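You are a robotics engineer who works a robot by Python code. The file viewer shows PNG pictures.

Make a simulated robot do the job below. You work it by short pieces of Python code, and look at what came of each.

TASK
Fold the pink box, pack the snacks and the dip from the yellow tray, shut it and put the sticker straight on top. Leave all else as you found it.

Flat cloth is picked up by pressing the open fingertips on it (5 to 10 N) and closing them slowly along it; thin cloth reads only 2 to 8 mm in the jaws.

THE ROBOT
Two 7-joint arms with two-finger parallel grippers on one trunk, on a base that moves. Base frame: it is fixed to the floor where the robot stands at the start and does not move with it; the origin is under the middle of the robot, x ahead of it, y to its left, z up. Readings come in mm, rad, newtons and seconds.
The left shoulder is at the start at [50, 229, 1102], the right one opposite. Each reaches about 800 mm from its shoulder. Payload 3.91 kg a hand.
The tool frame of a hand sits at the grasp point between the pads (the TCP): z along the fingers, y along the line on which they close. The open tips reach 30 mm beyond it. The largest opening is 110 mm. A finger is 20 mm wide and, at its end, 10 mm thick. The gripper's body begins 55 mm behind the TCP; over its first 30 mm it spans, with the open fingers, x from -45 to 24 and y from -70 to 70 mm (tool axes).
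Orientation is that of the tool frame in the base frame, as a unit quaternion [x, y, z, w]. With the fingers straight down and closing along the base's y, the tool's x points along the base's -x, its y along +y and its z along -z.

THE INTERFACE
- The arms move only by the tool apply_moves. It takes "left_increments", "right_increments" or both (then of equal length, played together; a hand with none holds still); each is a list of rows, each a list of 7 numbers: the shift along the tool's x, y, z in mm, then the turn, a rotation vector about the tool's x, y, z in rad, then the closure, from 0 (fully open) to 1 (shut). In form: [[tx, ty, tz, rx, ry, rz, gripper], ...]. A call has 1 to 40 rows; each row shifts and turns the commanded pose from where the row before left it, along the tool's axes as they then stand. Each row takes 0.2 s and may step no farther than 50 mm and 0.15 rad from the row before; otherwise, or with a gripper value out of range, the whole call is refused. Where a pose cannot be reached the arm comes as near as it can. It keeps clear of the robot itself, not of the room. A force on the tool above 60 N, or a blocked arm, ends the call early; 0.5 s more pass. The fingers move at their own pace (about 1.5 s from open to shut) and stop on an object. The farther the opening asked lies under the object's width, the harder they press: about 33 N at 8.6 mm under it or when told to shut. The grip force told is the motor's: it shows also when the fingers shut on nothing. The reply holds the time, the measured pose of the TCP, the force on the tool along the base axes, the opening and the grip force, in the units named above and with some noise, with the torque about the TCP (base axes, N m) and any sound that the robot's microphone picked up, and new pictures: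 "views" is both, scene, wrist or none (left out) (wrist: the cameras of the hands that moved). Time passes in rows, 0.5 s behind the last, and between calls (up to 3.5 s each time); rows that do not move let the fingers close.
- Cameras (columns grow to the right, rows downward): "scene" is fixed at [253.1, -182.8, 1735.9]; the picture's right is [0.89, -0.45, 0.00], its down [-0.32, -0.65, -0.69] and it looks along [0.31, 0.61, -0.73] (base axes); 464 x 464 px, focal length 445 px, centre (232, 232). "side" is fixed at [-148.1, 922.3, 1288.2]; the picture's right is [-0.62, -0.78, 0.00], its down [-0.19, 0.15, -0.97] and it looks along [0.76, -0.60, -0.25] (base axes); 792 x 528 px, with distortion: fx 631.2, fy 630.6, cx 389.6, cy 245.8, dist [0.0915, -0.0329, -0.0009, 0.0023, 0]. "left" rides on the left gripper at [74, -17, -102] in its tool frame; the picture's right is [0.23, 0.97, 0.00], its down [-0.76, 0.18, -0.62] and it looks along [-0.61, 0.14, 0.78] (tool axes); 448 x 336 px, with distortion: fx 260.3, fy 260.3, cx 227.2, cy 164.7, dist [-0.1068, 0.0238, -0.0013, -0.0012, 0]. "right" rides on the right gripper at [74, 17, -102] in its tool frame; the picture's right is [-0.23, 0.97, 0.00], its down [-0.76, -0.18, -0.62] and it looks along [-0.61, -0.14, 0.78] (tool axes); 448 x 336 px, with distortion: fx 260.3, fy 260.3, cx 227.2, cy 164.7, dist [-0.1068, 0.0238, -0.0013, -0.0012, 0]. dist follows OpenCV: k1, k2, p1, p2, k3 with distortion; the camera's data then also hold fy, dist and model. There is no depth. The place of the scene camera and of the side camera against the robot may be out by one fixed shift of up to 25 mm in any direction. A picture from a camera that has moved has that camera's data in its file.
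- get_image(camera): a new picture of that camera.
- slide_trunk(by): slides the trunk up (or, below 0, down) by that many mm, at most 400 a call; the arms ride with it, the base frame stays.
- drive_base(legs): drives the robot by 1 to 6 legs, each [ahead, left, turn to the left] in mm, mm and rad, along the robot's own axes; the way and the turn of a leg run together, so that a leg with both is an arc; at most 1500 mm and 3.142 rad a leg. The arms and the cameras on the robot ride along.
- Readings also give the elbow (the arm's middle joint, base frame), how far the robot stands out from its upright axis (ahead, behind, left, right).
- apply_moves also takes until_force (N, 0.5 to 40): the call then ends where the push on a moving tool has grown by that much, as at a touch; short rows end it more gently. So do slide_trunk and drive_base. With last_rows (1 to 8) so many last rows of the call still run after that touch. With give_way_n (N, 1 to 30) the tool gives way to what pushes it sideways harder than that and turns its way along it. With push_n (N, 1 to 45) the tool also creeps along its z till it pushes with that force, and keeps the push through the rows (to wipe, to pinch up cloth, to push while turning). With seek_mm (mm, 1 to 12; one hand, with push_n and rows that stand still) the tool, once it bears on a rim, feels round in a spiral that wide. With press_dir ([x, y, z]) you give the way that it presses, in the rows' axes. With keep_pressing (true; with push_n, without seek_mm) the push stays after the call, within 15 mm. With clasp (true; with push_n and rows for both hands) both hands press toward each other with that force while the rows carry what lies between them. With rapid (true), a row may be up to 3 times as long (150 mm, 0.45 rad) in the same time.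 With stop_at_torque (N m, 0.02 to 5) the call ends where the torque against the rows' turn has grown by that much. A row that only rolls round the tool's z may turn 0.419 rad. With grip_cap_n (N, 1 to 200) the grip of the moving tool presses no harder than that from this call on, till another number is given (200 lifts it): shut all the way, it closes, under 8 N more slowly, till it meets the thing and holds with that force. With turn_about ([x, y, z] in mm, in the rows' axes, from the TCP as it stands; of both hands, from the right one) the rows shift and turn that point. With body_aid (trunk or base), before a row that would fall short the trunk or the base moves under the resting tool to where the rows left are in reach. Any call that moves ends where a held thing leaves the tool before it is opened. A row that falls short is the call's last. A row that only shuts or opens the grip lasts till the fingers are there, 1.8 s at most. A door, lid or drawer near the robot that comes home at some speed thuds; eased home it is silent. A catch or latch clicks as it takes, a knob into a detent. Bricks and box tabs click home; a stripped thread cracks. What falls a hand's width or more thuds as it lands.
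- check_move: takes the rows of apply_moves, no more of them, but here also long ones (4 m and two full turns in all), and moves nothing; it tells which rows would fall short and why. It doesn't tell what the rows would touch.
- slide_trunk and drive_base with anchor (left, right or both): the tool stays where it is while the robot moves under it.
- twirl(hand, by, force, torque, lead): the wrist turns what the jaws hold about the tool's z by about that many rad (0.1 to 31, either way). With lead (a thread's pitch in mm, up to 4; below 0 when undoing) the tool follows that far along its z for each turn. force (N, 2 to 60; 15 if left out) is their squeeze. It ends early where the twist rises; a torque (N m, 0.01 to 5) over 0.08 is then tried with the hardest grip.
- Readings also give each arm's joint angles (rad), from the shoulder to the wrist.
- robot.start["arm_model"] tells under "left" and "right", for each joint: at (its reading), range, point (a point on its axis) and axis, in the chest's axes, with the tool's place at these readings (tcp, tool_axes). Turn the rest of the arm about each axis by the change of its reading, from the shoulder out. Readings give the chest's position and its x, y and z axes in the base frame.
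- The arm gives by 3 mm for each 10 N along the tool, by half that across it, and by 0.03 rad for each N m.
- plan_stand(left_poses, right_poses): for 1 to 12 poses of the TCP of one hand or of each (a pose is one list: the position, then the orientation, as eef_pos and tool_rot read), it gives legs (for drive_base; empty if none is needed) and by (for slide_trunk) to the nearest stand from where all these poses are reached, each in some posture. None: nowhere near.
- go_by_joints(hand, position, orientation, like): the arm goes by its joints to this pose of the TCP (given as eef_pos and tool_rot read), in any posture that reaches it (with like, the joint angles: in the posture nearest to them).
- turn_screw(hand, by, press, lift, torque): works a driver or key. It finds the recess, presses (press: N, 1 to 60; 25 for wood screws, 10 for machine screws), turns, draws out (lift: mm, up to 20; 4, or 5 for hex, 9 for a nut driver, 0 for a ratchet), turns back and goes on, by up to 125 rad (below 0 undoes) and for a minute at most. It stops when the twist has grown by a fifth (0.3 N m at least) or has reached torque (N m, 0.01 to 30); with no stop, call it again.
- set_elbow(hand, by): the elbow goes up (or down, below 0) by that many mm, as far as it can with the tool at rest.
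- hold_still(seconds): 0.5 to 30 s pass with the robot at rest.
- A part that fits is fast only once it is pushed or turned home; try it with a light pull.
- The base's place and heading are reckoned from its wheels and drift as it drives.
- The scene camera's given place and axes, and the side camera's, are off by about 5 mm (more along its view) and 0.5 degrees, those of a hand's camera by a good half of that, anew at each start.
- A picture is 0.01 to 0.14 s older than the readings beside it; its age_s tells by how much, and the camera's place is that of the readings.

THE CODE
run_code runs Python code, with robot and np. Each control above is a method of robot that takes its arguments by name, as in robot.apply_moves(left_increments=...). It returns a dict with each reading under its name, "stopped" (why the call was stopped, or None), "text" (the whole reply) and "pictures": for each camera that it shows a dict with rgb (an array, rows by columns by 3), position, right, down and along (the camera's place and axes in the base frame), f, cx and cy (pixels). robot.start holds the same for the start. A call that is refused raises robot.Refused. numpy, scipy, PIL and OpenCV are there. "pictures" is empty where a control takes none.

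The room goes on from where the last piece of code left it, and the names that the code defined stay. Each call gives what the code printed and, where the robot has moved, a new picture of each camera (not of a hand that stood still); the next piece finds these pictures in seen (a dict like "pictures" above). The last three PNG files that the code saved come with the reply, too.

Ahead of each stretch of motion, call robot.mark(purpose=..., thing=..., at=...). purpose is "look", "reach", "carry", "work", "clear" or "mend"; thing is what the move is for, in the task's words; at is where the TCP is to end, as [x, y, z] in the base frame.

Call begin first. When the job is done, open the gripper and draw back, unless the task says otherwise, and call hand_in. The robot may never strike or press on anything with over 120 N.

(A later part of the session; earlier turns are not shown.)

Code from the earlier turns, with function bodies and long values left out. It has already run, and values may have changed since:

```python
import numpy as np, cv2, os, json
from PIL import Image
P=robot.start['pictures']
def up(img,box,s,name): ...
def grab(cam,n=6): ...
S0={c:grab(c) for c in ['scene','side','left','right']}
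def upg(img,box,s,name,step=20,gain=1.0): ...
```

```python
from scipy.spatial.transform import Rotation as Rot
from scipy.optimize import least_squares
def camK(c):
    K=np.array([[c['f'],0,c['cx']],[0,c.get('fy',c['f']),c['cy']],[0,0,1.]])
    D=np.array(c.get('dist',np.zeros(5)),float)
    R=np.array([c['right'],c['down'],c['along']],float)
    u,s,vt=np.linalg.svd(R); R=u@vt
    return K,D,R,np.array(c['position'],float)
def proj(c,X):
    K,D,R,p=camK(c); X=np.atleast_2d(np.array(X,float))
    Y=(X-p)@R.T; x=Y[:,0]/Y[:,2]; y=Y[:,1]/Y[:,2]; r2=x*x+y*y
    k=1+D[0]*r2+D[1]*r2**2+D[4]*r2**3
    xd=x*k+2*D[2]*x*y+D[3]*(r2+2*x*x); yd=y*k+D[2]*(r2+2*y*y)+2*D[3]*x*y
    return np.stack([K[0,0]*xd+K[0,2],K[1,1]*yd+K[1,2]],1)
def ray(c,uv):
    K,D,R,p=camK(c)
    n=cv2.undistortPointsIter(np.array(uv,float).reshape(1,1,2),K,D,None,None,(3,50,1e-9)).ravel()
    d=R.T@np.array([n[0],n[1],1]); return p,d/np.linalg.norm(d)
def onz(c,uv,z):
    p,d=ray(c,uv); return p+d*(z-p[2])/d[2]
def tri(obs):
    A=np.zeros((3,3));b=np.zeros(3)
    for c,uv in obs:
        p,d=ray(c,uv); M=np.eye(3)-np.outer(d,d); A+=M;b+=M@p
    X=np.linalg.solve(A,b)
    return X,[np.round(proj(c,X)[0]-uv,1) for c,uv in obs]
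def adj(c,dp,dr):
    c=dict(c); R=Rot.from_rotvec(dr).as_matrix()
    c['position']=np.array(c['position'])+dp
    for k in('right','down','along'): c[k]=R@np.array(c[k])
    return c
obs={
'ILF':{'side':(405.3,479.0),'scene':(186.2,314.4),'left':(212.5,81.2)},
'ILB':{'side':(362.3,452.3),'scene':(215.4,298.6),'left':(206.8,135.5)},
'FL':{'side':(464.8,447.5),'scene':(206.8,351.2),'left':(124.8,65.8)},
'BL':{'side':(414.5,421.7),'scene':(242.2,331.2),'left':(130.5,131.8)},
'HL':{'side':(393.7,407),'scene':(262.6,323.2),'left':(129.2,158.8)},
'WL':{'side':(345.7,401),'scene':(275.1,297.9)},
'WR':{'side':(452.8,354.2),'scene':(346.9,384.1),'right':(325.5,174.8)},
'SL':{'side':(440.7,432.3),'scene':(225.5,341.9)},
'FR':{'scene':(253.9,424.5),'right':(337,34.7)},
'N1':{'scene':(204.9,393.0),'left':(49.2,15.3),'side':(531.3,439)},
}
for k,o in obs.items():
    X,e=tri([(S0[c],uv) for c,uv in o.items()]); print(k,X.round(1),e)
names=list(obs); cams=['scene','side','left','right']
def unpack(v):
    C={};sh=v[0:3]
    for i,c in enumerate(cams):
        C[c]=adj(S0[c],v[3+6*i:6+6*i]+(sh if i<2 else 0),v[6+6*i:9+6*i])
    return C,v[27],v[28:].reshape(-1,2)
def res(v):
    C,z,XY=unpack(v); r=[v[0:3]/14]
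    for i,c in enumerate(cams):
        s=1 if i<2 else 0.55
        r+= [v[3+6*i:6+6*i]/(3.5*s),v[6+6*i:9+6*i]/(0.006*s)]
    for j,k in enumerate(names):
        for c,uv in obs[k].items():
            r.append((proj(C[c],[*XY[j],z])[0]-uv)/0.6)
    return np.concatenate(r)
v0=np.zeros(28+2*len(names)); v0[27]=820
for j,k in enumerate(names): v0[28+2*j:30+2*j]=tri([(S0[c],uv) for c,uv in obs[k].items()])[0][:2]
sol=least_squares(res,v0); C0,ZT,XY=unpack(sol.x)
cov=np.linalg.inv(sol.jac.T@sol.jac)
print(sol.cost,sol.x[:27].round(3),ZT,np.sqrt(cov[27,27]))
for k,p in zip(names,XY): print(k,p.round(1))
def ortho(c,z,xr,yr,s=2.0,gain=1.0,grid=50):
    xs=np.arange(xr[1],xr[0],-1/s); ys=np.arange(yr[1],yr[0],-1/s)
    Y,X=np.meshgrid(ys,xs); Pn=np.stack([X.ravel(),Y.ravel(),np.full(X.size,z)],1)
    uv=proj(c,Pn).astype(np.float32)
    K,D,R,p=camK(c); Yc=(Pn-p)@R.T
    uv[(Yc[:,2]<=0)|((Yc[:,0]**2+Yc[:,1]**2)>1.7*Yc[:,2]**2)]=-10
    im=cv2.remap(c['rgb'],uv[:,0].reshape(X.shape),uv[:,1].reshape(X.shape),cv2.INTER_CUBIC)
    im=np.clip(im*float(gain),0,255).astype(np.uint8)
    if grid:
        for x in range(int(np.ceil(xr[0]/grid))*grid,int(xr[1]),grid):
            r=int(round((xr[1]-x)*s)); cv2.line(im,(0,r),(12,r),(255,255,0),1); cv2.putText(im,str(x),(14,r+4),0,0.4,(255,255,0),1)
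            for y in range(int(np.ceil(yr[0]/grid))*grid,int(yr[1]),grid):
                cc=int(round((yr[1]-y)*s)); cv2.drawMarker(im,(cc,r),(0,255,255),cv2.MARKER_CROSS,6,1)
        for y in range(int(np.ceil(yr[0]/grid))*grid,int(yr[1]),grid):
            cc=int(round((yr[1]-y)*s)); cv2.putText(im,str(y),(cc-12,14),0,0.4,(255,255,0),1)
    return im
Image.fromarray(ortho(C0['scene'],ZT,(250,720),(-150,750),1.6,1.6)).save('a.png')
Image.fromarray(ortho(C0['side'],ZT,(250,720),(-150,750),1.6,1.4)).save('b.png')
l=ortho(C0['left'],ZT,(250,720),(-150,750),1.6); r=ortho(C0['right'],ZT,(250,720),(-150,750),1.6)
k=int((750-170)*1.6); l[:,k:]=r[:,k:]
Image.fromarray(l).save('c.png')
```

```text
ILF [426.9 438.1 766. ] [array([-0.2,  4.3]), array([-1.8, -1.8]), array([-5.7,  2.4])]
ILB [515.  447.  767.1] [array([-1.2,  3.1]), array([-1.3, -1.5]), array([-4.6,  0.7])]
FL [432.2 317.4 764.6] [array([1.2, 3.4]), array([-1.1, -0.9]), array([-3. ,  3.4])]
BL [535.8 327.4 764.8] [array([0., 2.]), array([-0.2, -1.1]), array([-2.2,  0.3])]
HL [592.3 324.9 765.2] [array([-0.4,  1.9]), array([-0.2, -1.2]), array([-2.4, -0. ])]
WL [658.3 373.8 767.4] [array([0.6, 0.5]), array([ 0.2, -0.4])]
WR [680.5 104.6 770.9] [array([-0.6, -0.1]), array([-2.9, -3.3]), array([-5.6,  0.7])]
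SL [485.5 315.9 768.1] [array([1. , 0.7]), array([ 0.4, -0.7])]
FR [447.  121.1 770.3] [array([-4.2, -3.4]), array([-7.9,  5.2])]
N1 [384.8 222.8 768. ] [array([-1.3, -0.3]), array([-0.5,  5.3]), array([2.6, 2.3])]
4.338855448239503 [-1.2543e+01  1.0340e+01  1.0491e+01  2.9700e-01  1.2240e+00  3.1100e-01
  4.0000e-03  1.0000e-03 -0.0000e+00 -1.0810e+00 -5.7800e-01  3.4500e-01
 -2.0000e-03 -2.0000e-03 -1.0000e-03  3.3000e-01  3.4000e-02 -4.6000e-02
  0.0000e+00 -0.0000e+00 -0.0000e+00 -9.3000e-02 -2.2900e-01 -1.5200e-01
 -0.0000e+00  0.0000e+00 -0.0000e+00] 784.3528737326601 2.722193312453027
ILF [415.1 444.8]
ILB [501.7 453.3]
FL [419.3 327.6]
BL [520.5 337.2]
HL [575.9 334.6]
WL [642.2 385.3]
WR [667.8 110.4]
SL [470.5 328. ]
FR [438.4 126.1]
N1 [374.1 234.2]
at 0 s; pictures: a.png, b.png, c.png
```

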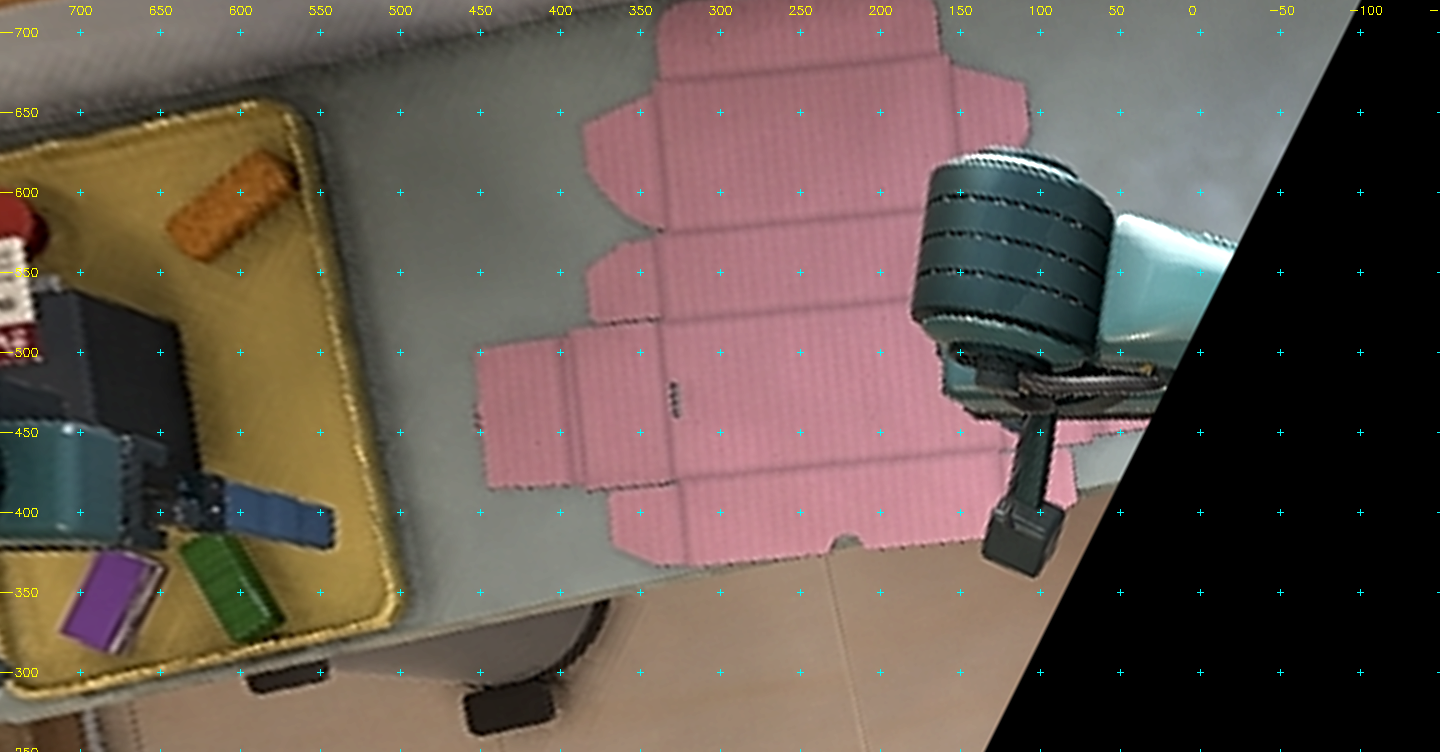

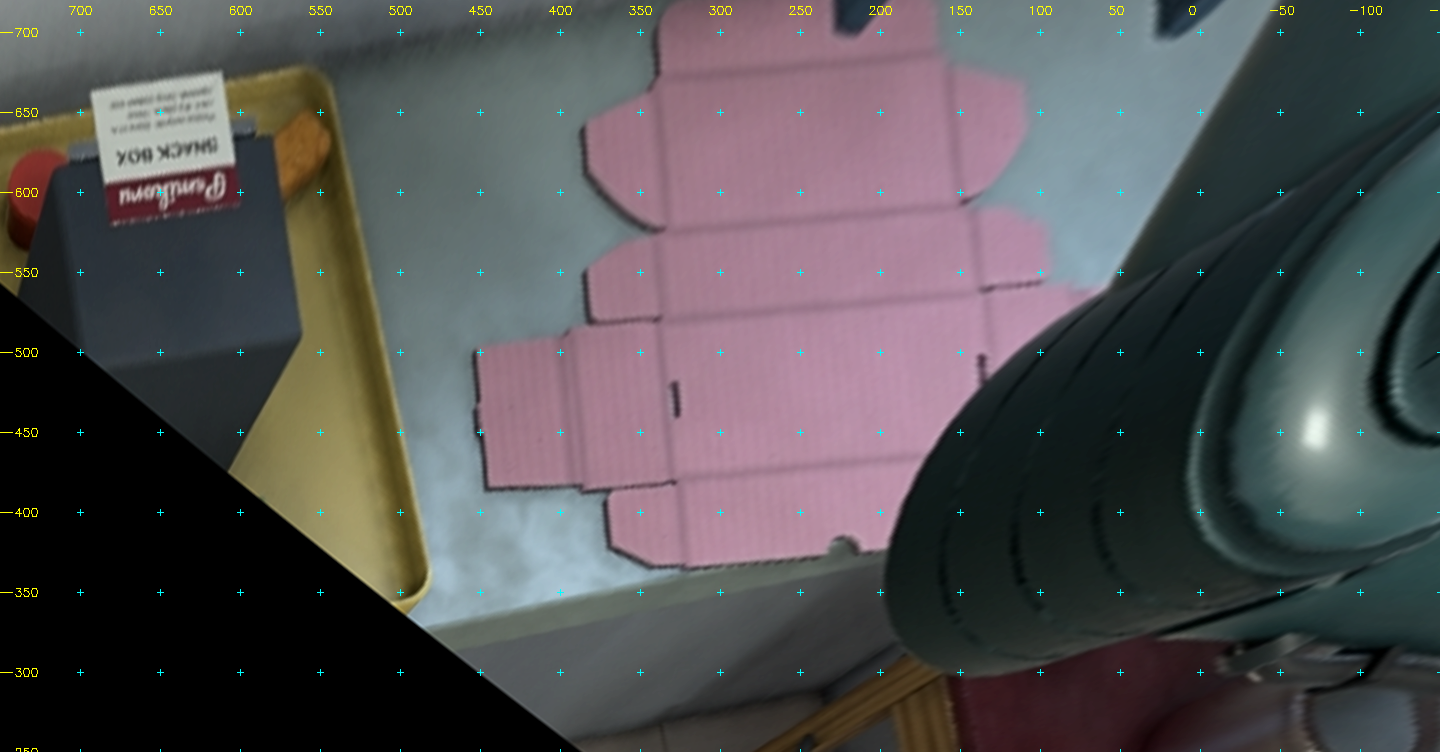

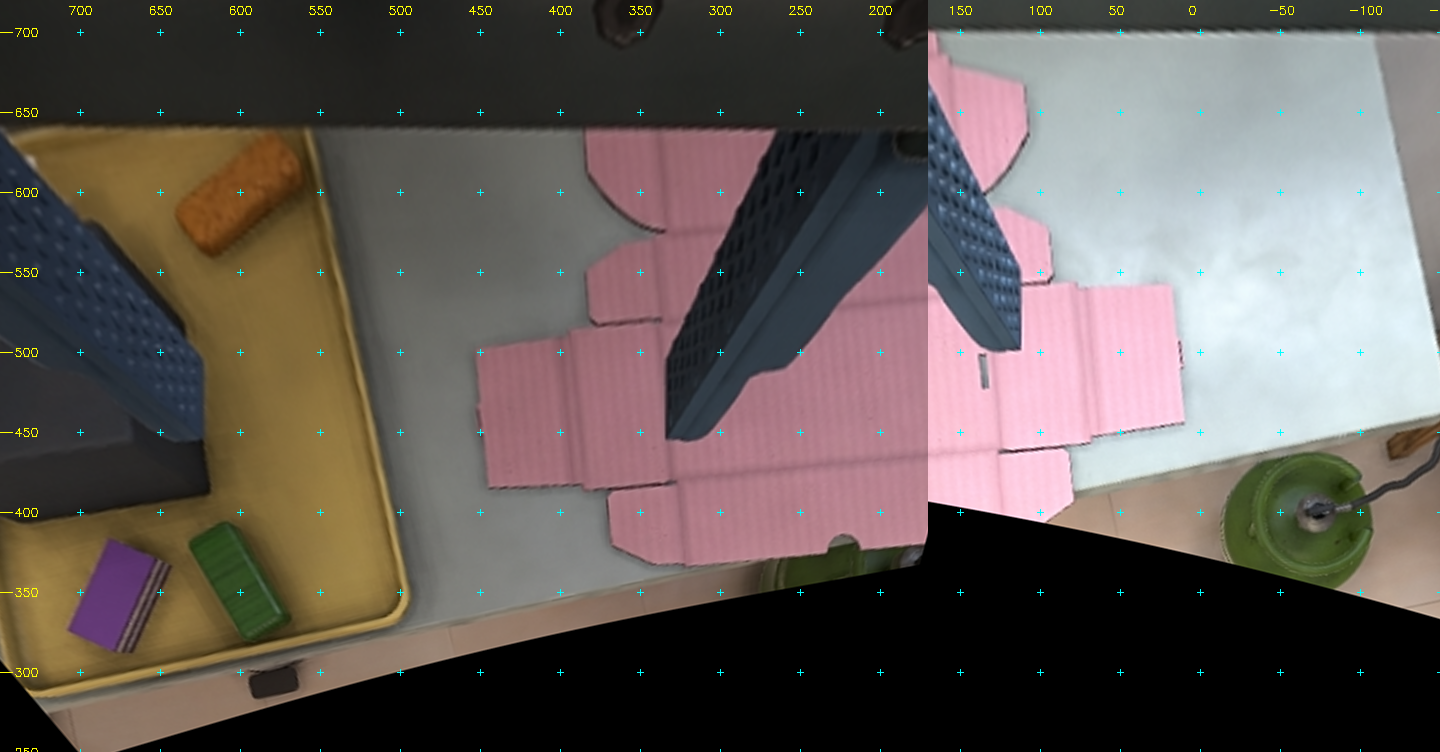

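```python
def frame(o,ang):
    T=np.eye(4); T[:3,:3]=Rot.from_euler('z',ang).as_matrix(); T[:3,3]=o; return T
B0=frame([479.45,231.65,ZT],np.radians(5.41))
def W(B,p): 
    p=np.array(p,float); return p@B[:3,:3].T+B[:3,3]
def L(B,p):
    p=np.array(p,float); return (p-B[:3,3])@B[:3,:3]
def orthoB(c,B,z,xr,yr,s=2.0,gain=1.0,grid=20):
    c=dict(c); c['position']=L(B,c['position'])
    for k in('right','down','along'): c[k]=B[:3,:3].T@np.array(c[k])
    return ortho(c,z,xr,yr,s,gain,grid)
Image.fromarray(orthoB(C0['side'],B0,0,(-140,280),(-240,240),3,1.4)).save('a.png')
Image.fromarray(orthoB(C0['right'],B0,0,(-140,220),(-260,40),4,0.9,10)).save('b.png')
Image.fromarray(orthoB(C0['left'],B0,0,(-140,200),(-40,260),4,1.2,10)).save('c.png')
```

```text
at 0 s; pictures: a.png, b.png, c.png
```

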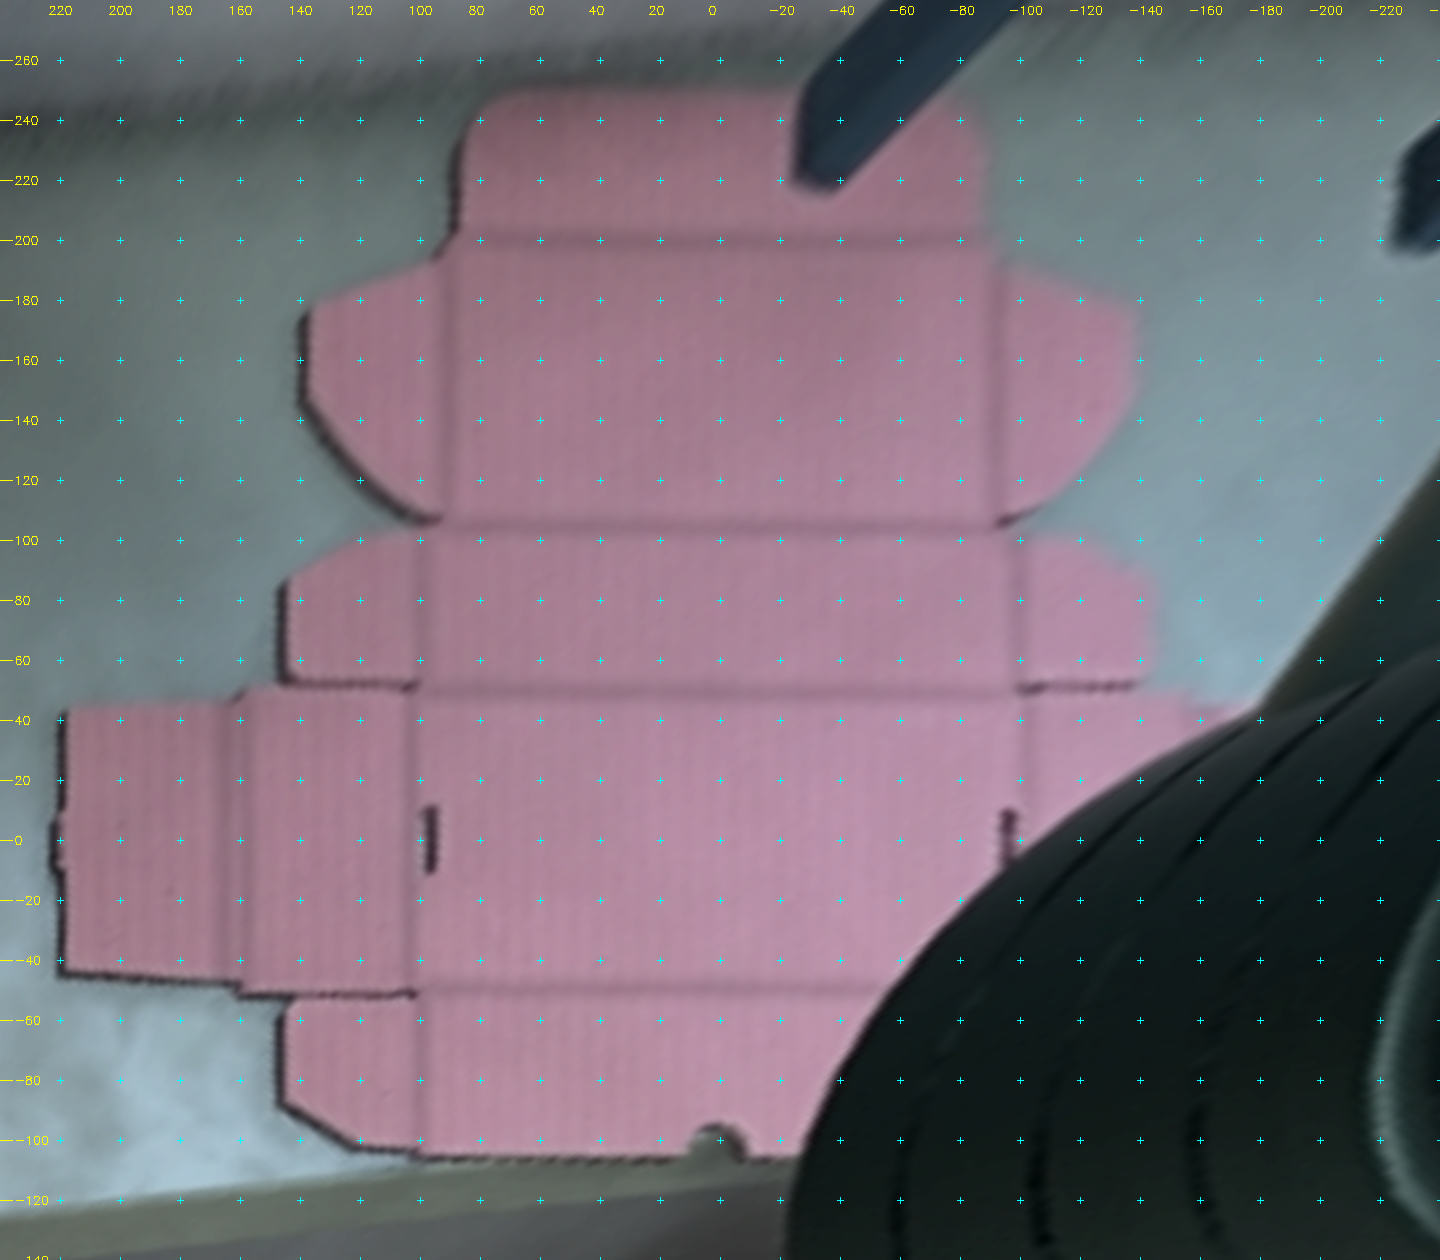

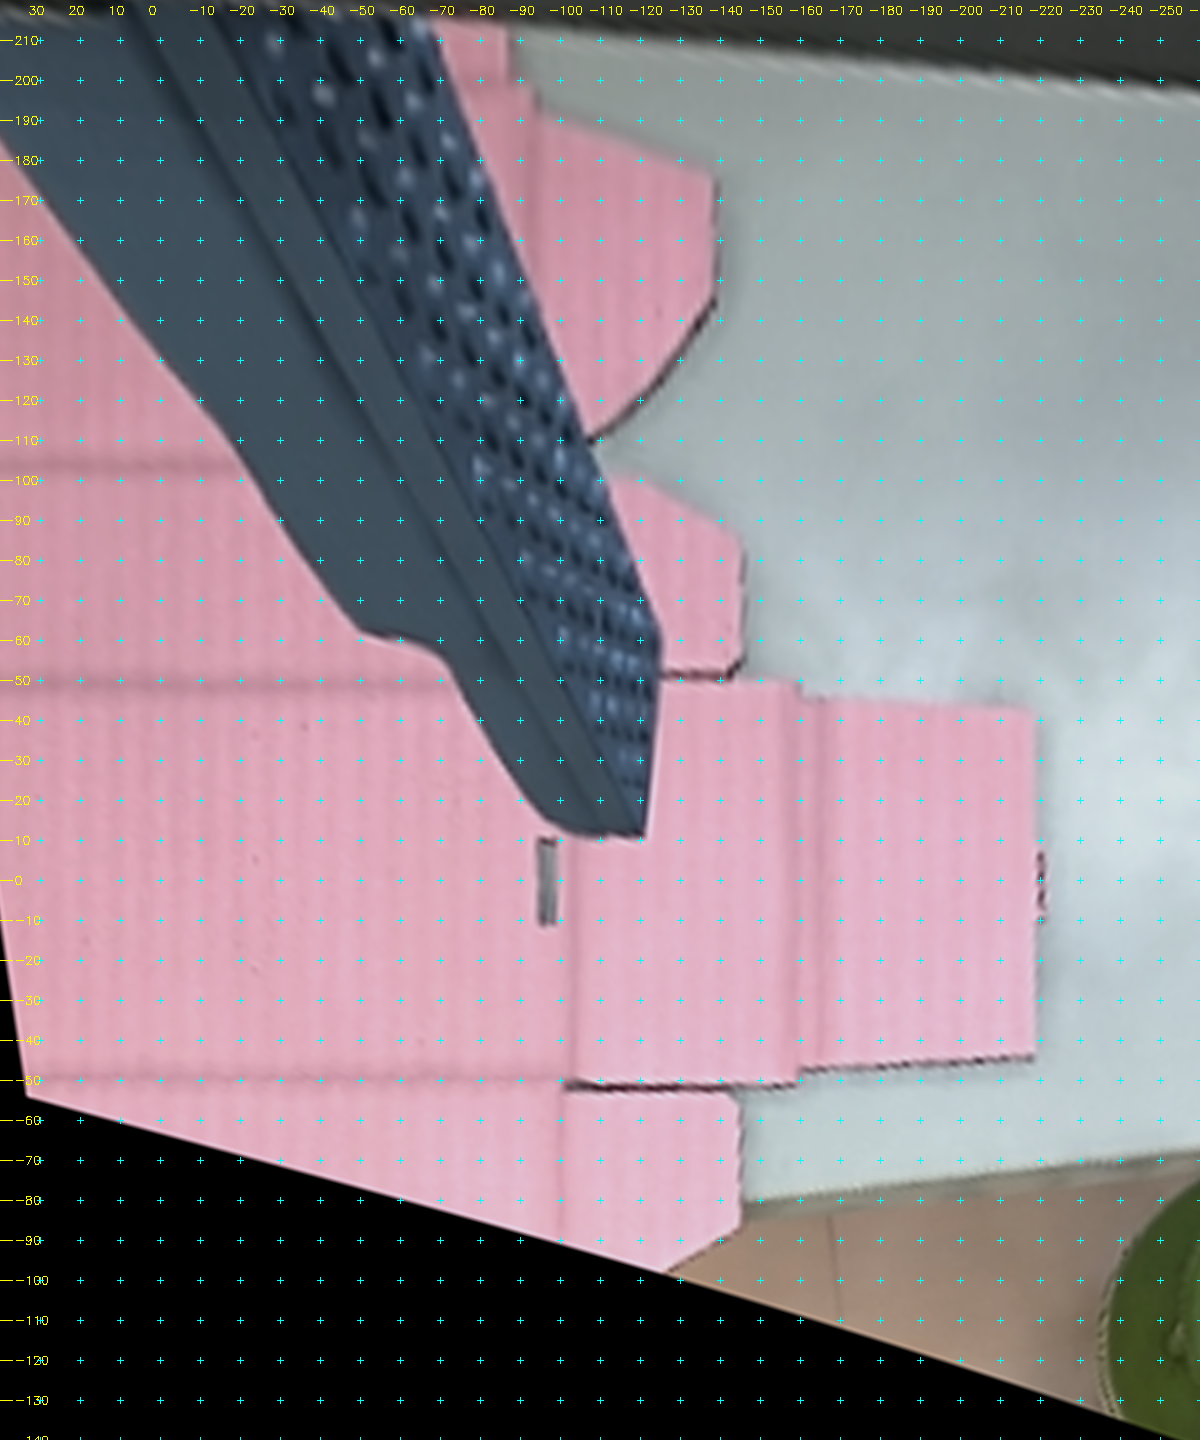

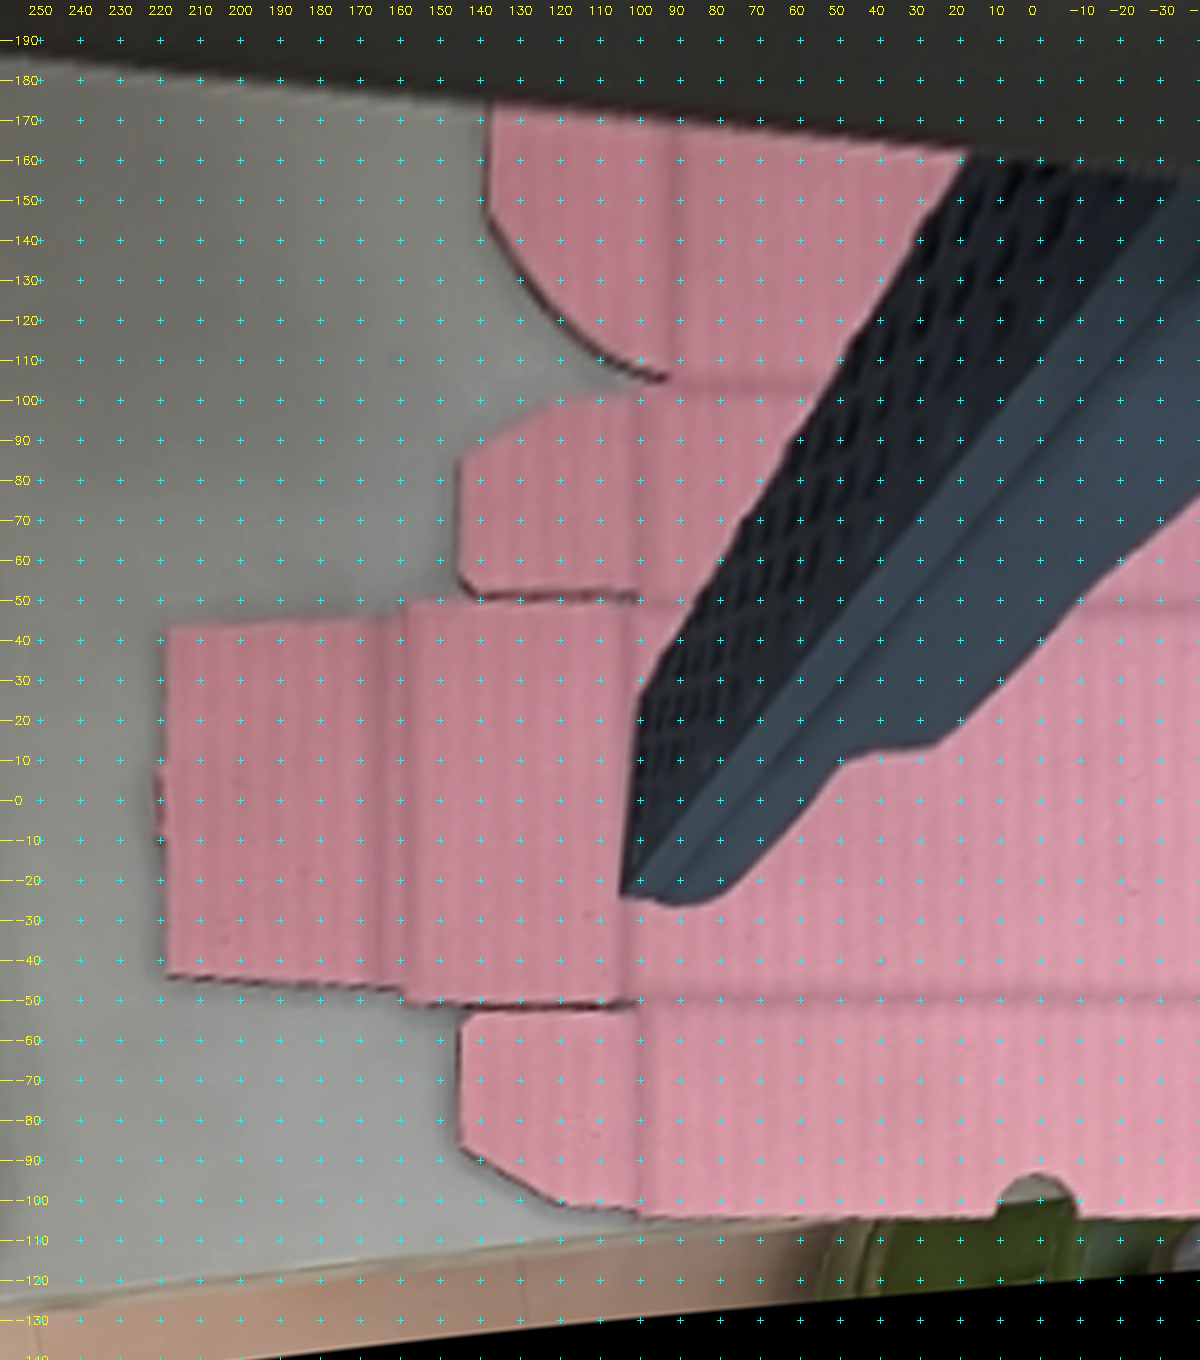

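```python
import time
def T2(a,b,n=''):
    X,e=tri([(C0['side'],a),(C0['scene'],b)]); print(n,X.round(1),L(B0,X).round(1),e); return X
# board corners
bTR=T2((347.5,15.5),(326.3,82.0),'board TR')
bBL=T2((127.5,272.5),(163.0,136.0),'board BL')
bBR=T2((386.5,214.5),(277.8,230.5),'board BR')
sh=T2((390,221),(278.3,236),'shelf front right')
T2((126,285),(162,139),'shelf front left')
print('sticker')
st=[T2((207.5,439.6),(196.3,221.6)),T2((154.3,463.7),(183.8,207.6)),T2((186.3,488.8),(163.0,216.8)),T2((239.3,461.7),(175.2,232.5))]
print([np.linalg.norm(st[i]-st[(i+1)%4]).round(1) for i in range(4)])
T2((293,478),(165.5,243),'disp corner?')
T2((239.5,443.5),(190.7,231.5),'disp back right')
T2((149,487),(169.5,208.5),'disp back left')
ex=(bBR-bBL); Wd=np.linalg.norm(ex); ex/=Wd; ey=bTR-bBR; ey-=ex*(ey@ex); Hd=np.linalg.norm(ey); ey/=Hd
print(Wd,Hd,ex,ey)
Bb=np.eye(4); Bb[:3,0]=ey; Bb[:3,1]=-ex; Bb[:3,2]=np.cross(ey,-ex); Bb[:3,3]=bBL
Image.fromarray(orthoB(C0['side'],Bb,0,(0,Hd),(-Wd,0),3.2,1.6,0)).save('a.png')
Image.fromarray(orthoB(C0['side'],Bb,0,(0,120),(-Wd,-Wd/2+10),6,1.6,10)).save('b.png')
Image.fromarray(orthoB(C0['scene'],Bb,0,(0,120),(-Wd,-Wd/2+10),6,1.8,10)).save('c.png')
```

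```text
board TR [ 667.8  350.9 1399.4] [198.8 101.  615. ] [array([-0.2, -0.4]), array([-0. ,  0.4])]
board BL [ 505.5  747.5 1108.8] [ 74.5 511.1 324.5] [array([0.4, 0.5]), array([ 0. , -0.3])]
board BR [ 593.9  336.2 1106.7] [123.8  93.3 322.4] [array([-0.7, -0.6]), array([-0.2,  0.7])]
shelf front right [ 592.6  330.6 1096.1] [122.   87.9 311.8] [array([-0.8, -0.8]), array([-0.3,  0.8])]
shelf front left [ 502.8  751.4 1097.3] [ 72.2 515.2 313. ] [array([-0.1, -0.1]), array([-0. ,  0.1])]
sticker
 [543.1 662.3 865.3] [104.  422.7  80.9] [array([0.2, 0.2]), array([ 0. , -0.1])]
 [533.4 730.9 865.4] [100.8 491.9  81. ] [array([0.2, 0.2]), array([ 0. , -0.1])]
 [465.2 720.4 865.4] [ 31.9 487.9  81.1] [array([-0.8, -0.7]), array([-0.1,  0.4])]
 [475.5 651.5 863.5] [ 35.7 418.4  79.1] [array([0.5, 0.4]), array([ 0.1, -0.2])]
[np.float64(69.3), np.float64(69.0), np.float64(69.7), np.float64(68.5)]
disp corner? [428.4 617.1 860.8] [-14.5 388.6  76.5] [array([-7.8, -6.6]), array([-1.9,  4. ])]
disp back right [513.7 634.2 863.6] [ 72.1 397.6  79.2] [array([-0.5, -0.4]), array([-0.1,  0.3])]
disp back left [496.2 749.1 862.7] [ 65.4 513.6  78.3] [array([0.4, 0.4]), array([ 0.1, -0.2])]
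420.7013228143762 302.20768158784676 [ 0.21027608 -0.97762937 -0.00497736] [0.24463401 0.04768719 0.96844212]
at 0 s; pictures: a.png, b.png, c.png
```

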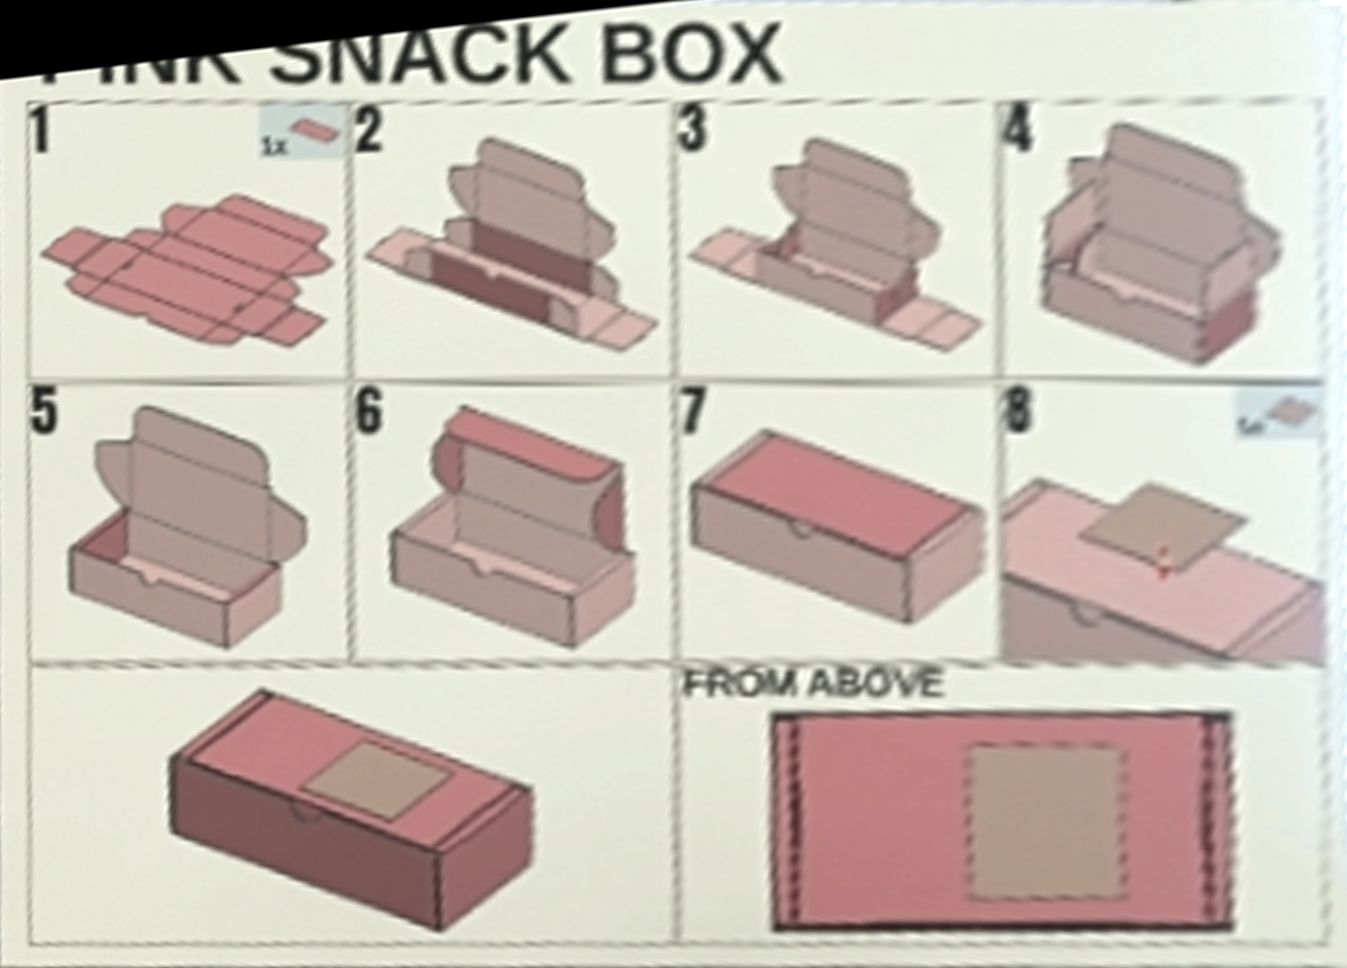

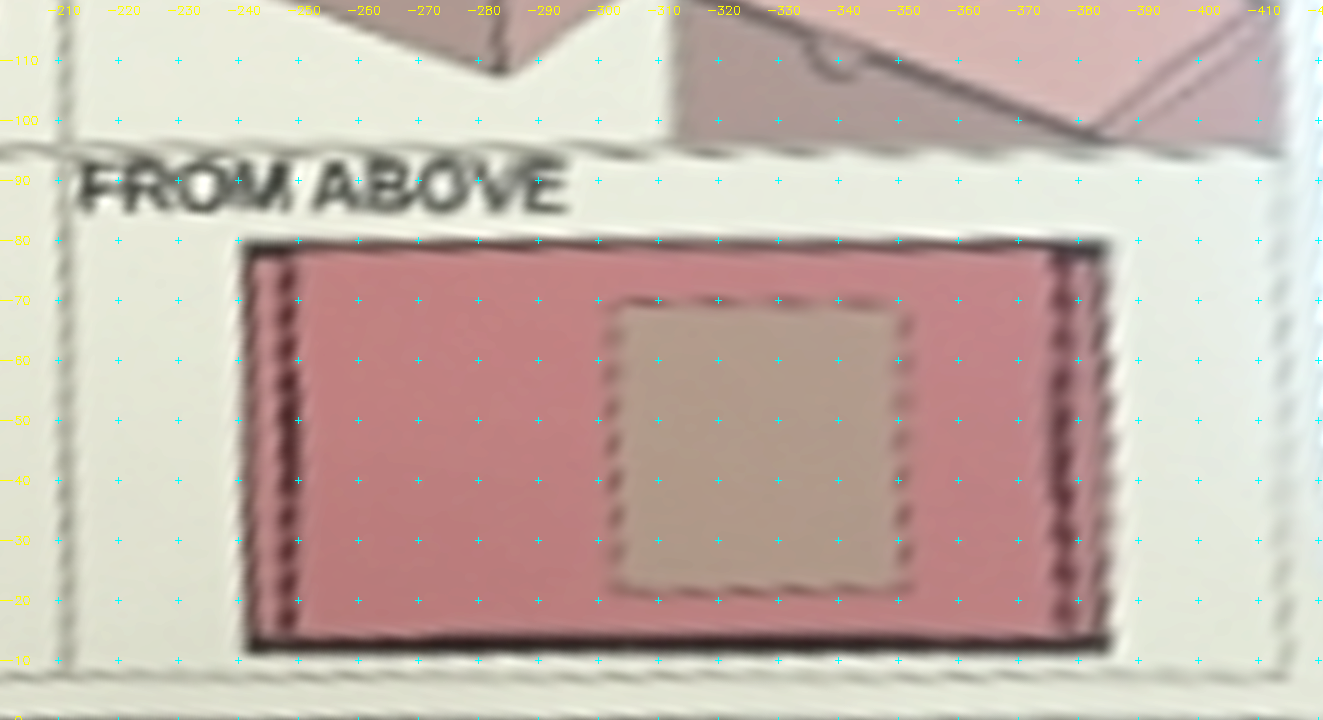

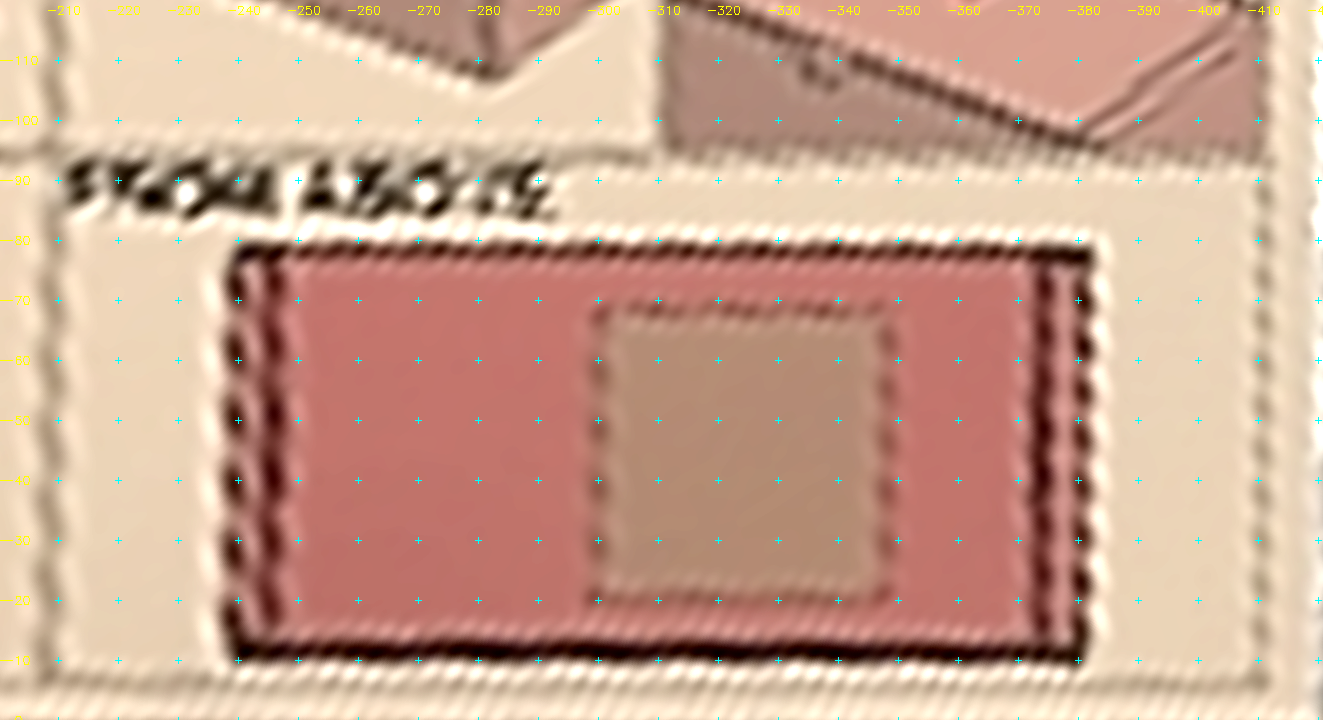

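```python
def T3(o,n=''):
    X,e=tri([(C0[c],uv) for c,uv in o.items()]); print(n,X.round(1),e); return X
# table edge
for c,uv in [('left',(200,19)),('left',(300,21)),('left',(440,30)),('right',(222,56)),('right',(296,21)),('right',(133,99)),('right',(209,205)),('scene',(98.5,253)),('scene',(198,198))]:
    p=onz(C0[c],uv,ZT-2); print(c,uv,p.round(1),L(B0,p).round(1))
for uv in [(303,292),(365,348),(400,381)]:
    p=onz(C0['scene'],uv,ZT-2); print('wall',p.round(1),L(B0,p).round(1))
T3({'left':(343,12),'scene':(126.7,294.5)},'dark thing under the table edge')
print('pedal',onz(C0['scene'],(136,341),30).round(0), 'bin foot',onz(C0['scene'],(160,350),0).round(0),'cabinet',onz(C0['scene'],(20,305),0).round(0),onz(C0['scene'],(105,267),0).round(0))
print('gas',onz(C0['right'],(178,35),300).round(0))
T3({'left':(414.5,66.5),'scene':(120.5,254.5)},'purple a')
T3({'left':(377.5,99),'scene':(141,254.5)},'purple b')
T3({'left':(363,87),'scene':(142,263)},'purple c')
T3({'left':(400.5,50.5),'scene':(119.5,263)},'purple d')
T3({'left':(337,64),'scene':(142,276)},'green')
T3({'left':(276,191),'scene':(222,246.5)},'nugget')
T3({'side':(145,493),'scene':(197.5,217.7)},'dip')
AM=robot.start['arm_model']
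def fk(side,q,full=False):
    m=AM[side]; T=np.eye(4); pts=[];axs=[]
    for i in range(7):
        a=np.array(m['axis'][i]); a=a/np.linalg.norm(a); p=np.array(m['point'][i])
        pts.append(T[:3,:3]@p+T[:3,3]); axs.append(T[:3,:3]@a)
        R=Rot.from_rotvec(a*(q[i]-m['at'][i])).as_matrix(); M=np.eye(4); M[:3,:3]=R; M[:3,3]=p-R@p; T=T@M
    E=np.eye(4); E[:3,:3]=Rot.from_matrix(np.array(m['tool_axes']).T).as_matrix(); E[:3,3]=m['tcp']
    return (T@E,np.array(pts),np.array(axs)) if full else T@E
def ik(side,Tg,q0,it=60,center=0.05):
    q=np.array(q0,float); rg=np.array(AM[side]['range']); mid=rg.mean(1); half=(rg[:,1]-rg[:,0])/2
    for k in range(it):
        T,pts,axs=fk(side,q,True)
        e=np.r_[(Tg[:3,3]-T[:3,3])/300,Rot.from_matrix(Tg[:3,:3]@T[:3,:3].T).as_rotvec()]
        J=np.vstack([np.cross(axs,T[:3,3]-pts).T/300,axs.T])
        Ji=J.T@np.linalg.inv(J@J.T+1e-3*np.eye(6))
        g=-((q-mid)/half)**5*center*(k<it-8)
        dq=Ji@e+(np.eye(7)-Ji@J)@g
        n=np.abs(dq).max()
        if n>0.3: dq*=0.3/n
        q=np.clip(q+dq,rg[:,0],rg[:,1])
    T=fk(side,q)
    return q,np.linalg.norm(Tg[:3,3]-T[:3,3]),np.linalg.norm(Rot.from_matrix(Tg[:3,:3]@T[:3,:3].T).as_rotvec())
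upg(S0['side']['rgb'],(360,120,520,380),5,'a.png',gain=1.8,step=10)
upg(S0['side']['rgb'],(560,110,720,300),6,'b.png',gain=1.8,step=10)
```

```text
left (200, 19) [343.  415.1 782.4] [-118.5  195.5   -2. ]
left (300, 21) [316.6 532.4 782.4] [-133.8  314.7   -2. ]
left (440, 30) [276.1 712.6 782.4] [-157.1  497.9   -2. ]
right (222, 56) [434.4 -18.3 782.4] [ -68.4 -244.6   -2. ]
right (296, 21) [413.2  77.8 782.4] [ -80.5 -146.9   -2. ]
right (133, 99) [ 462.1 -155.   782.4] [ -53.7 -383.2   -2. ]
right (209, 205) [ 696.9 -108.7  782.4] [ 184.4 -359.3   -2. ]
scene (98.5, 253) [269.9 749.3 782.4] [-159.8  535.1   -2. ]
scene (198, 198) [618.9 836.8 782.4] [195.9 589.3  -2. ]
wall [719.2 370.5 782.4] [251.8 115.7  -2. ]
wall [762.4 165.1 782.4] [275.4 -92.9  -2. ]
wall [781.   63.1 782.4] [ 284.3 -196.2   -2. ]
dark thing under the table edge [296.7 585.7 765.9] [array([-1.2,  2.3]), array([-1.1,  0.3])]
pedal [306. 898.  30.] bin foot [386. 828.   0.] cabinet [-121. 1343.    0.] [ 298. 1389.    0.]
gas [ 474. -170.  300.]
purple a [319.6 662.8 839.6] [array([-0. ,  0.1]), array([-0.,  0.])]
purple b [371.7 654.  822. ] [array([-0.1, -0.2]), array([ 0. , -0.1])]
purple c [366.  635.5 808.1] [array([0. , 0.1]), array([-0.,  0.])]
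purple d [308.9 636.8 837.8] [array([ 0., -0.]), array([ 0., -0.])]
green [348.3 584.3 817. ] [array([-0.2,  2. ]), array([-0.7,  0.6])]
nugget [591.4 601.2 788.9] [array([1.6, 2.5]), array([-0.1,  1.8])]
dip [573.7 732.8 805.4] [array([0.4, 0.4]), array([ 0.1, -0.2])]
at 0 s; pictures: a.png, b.png
```

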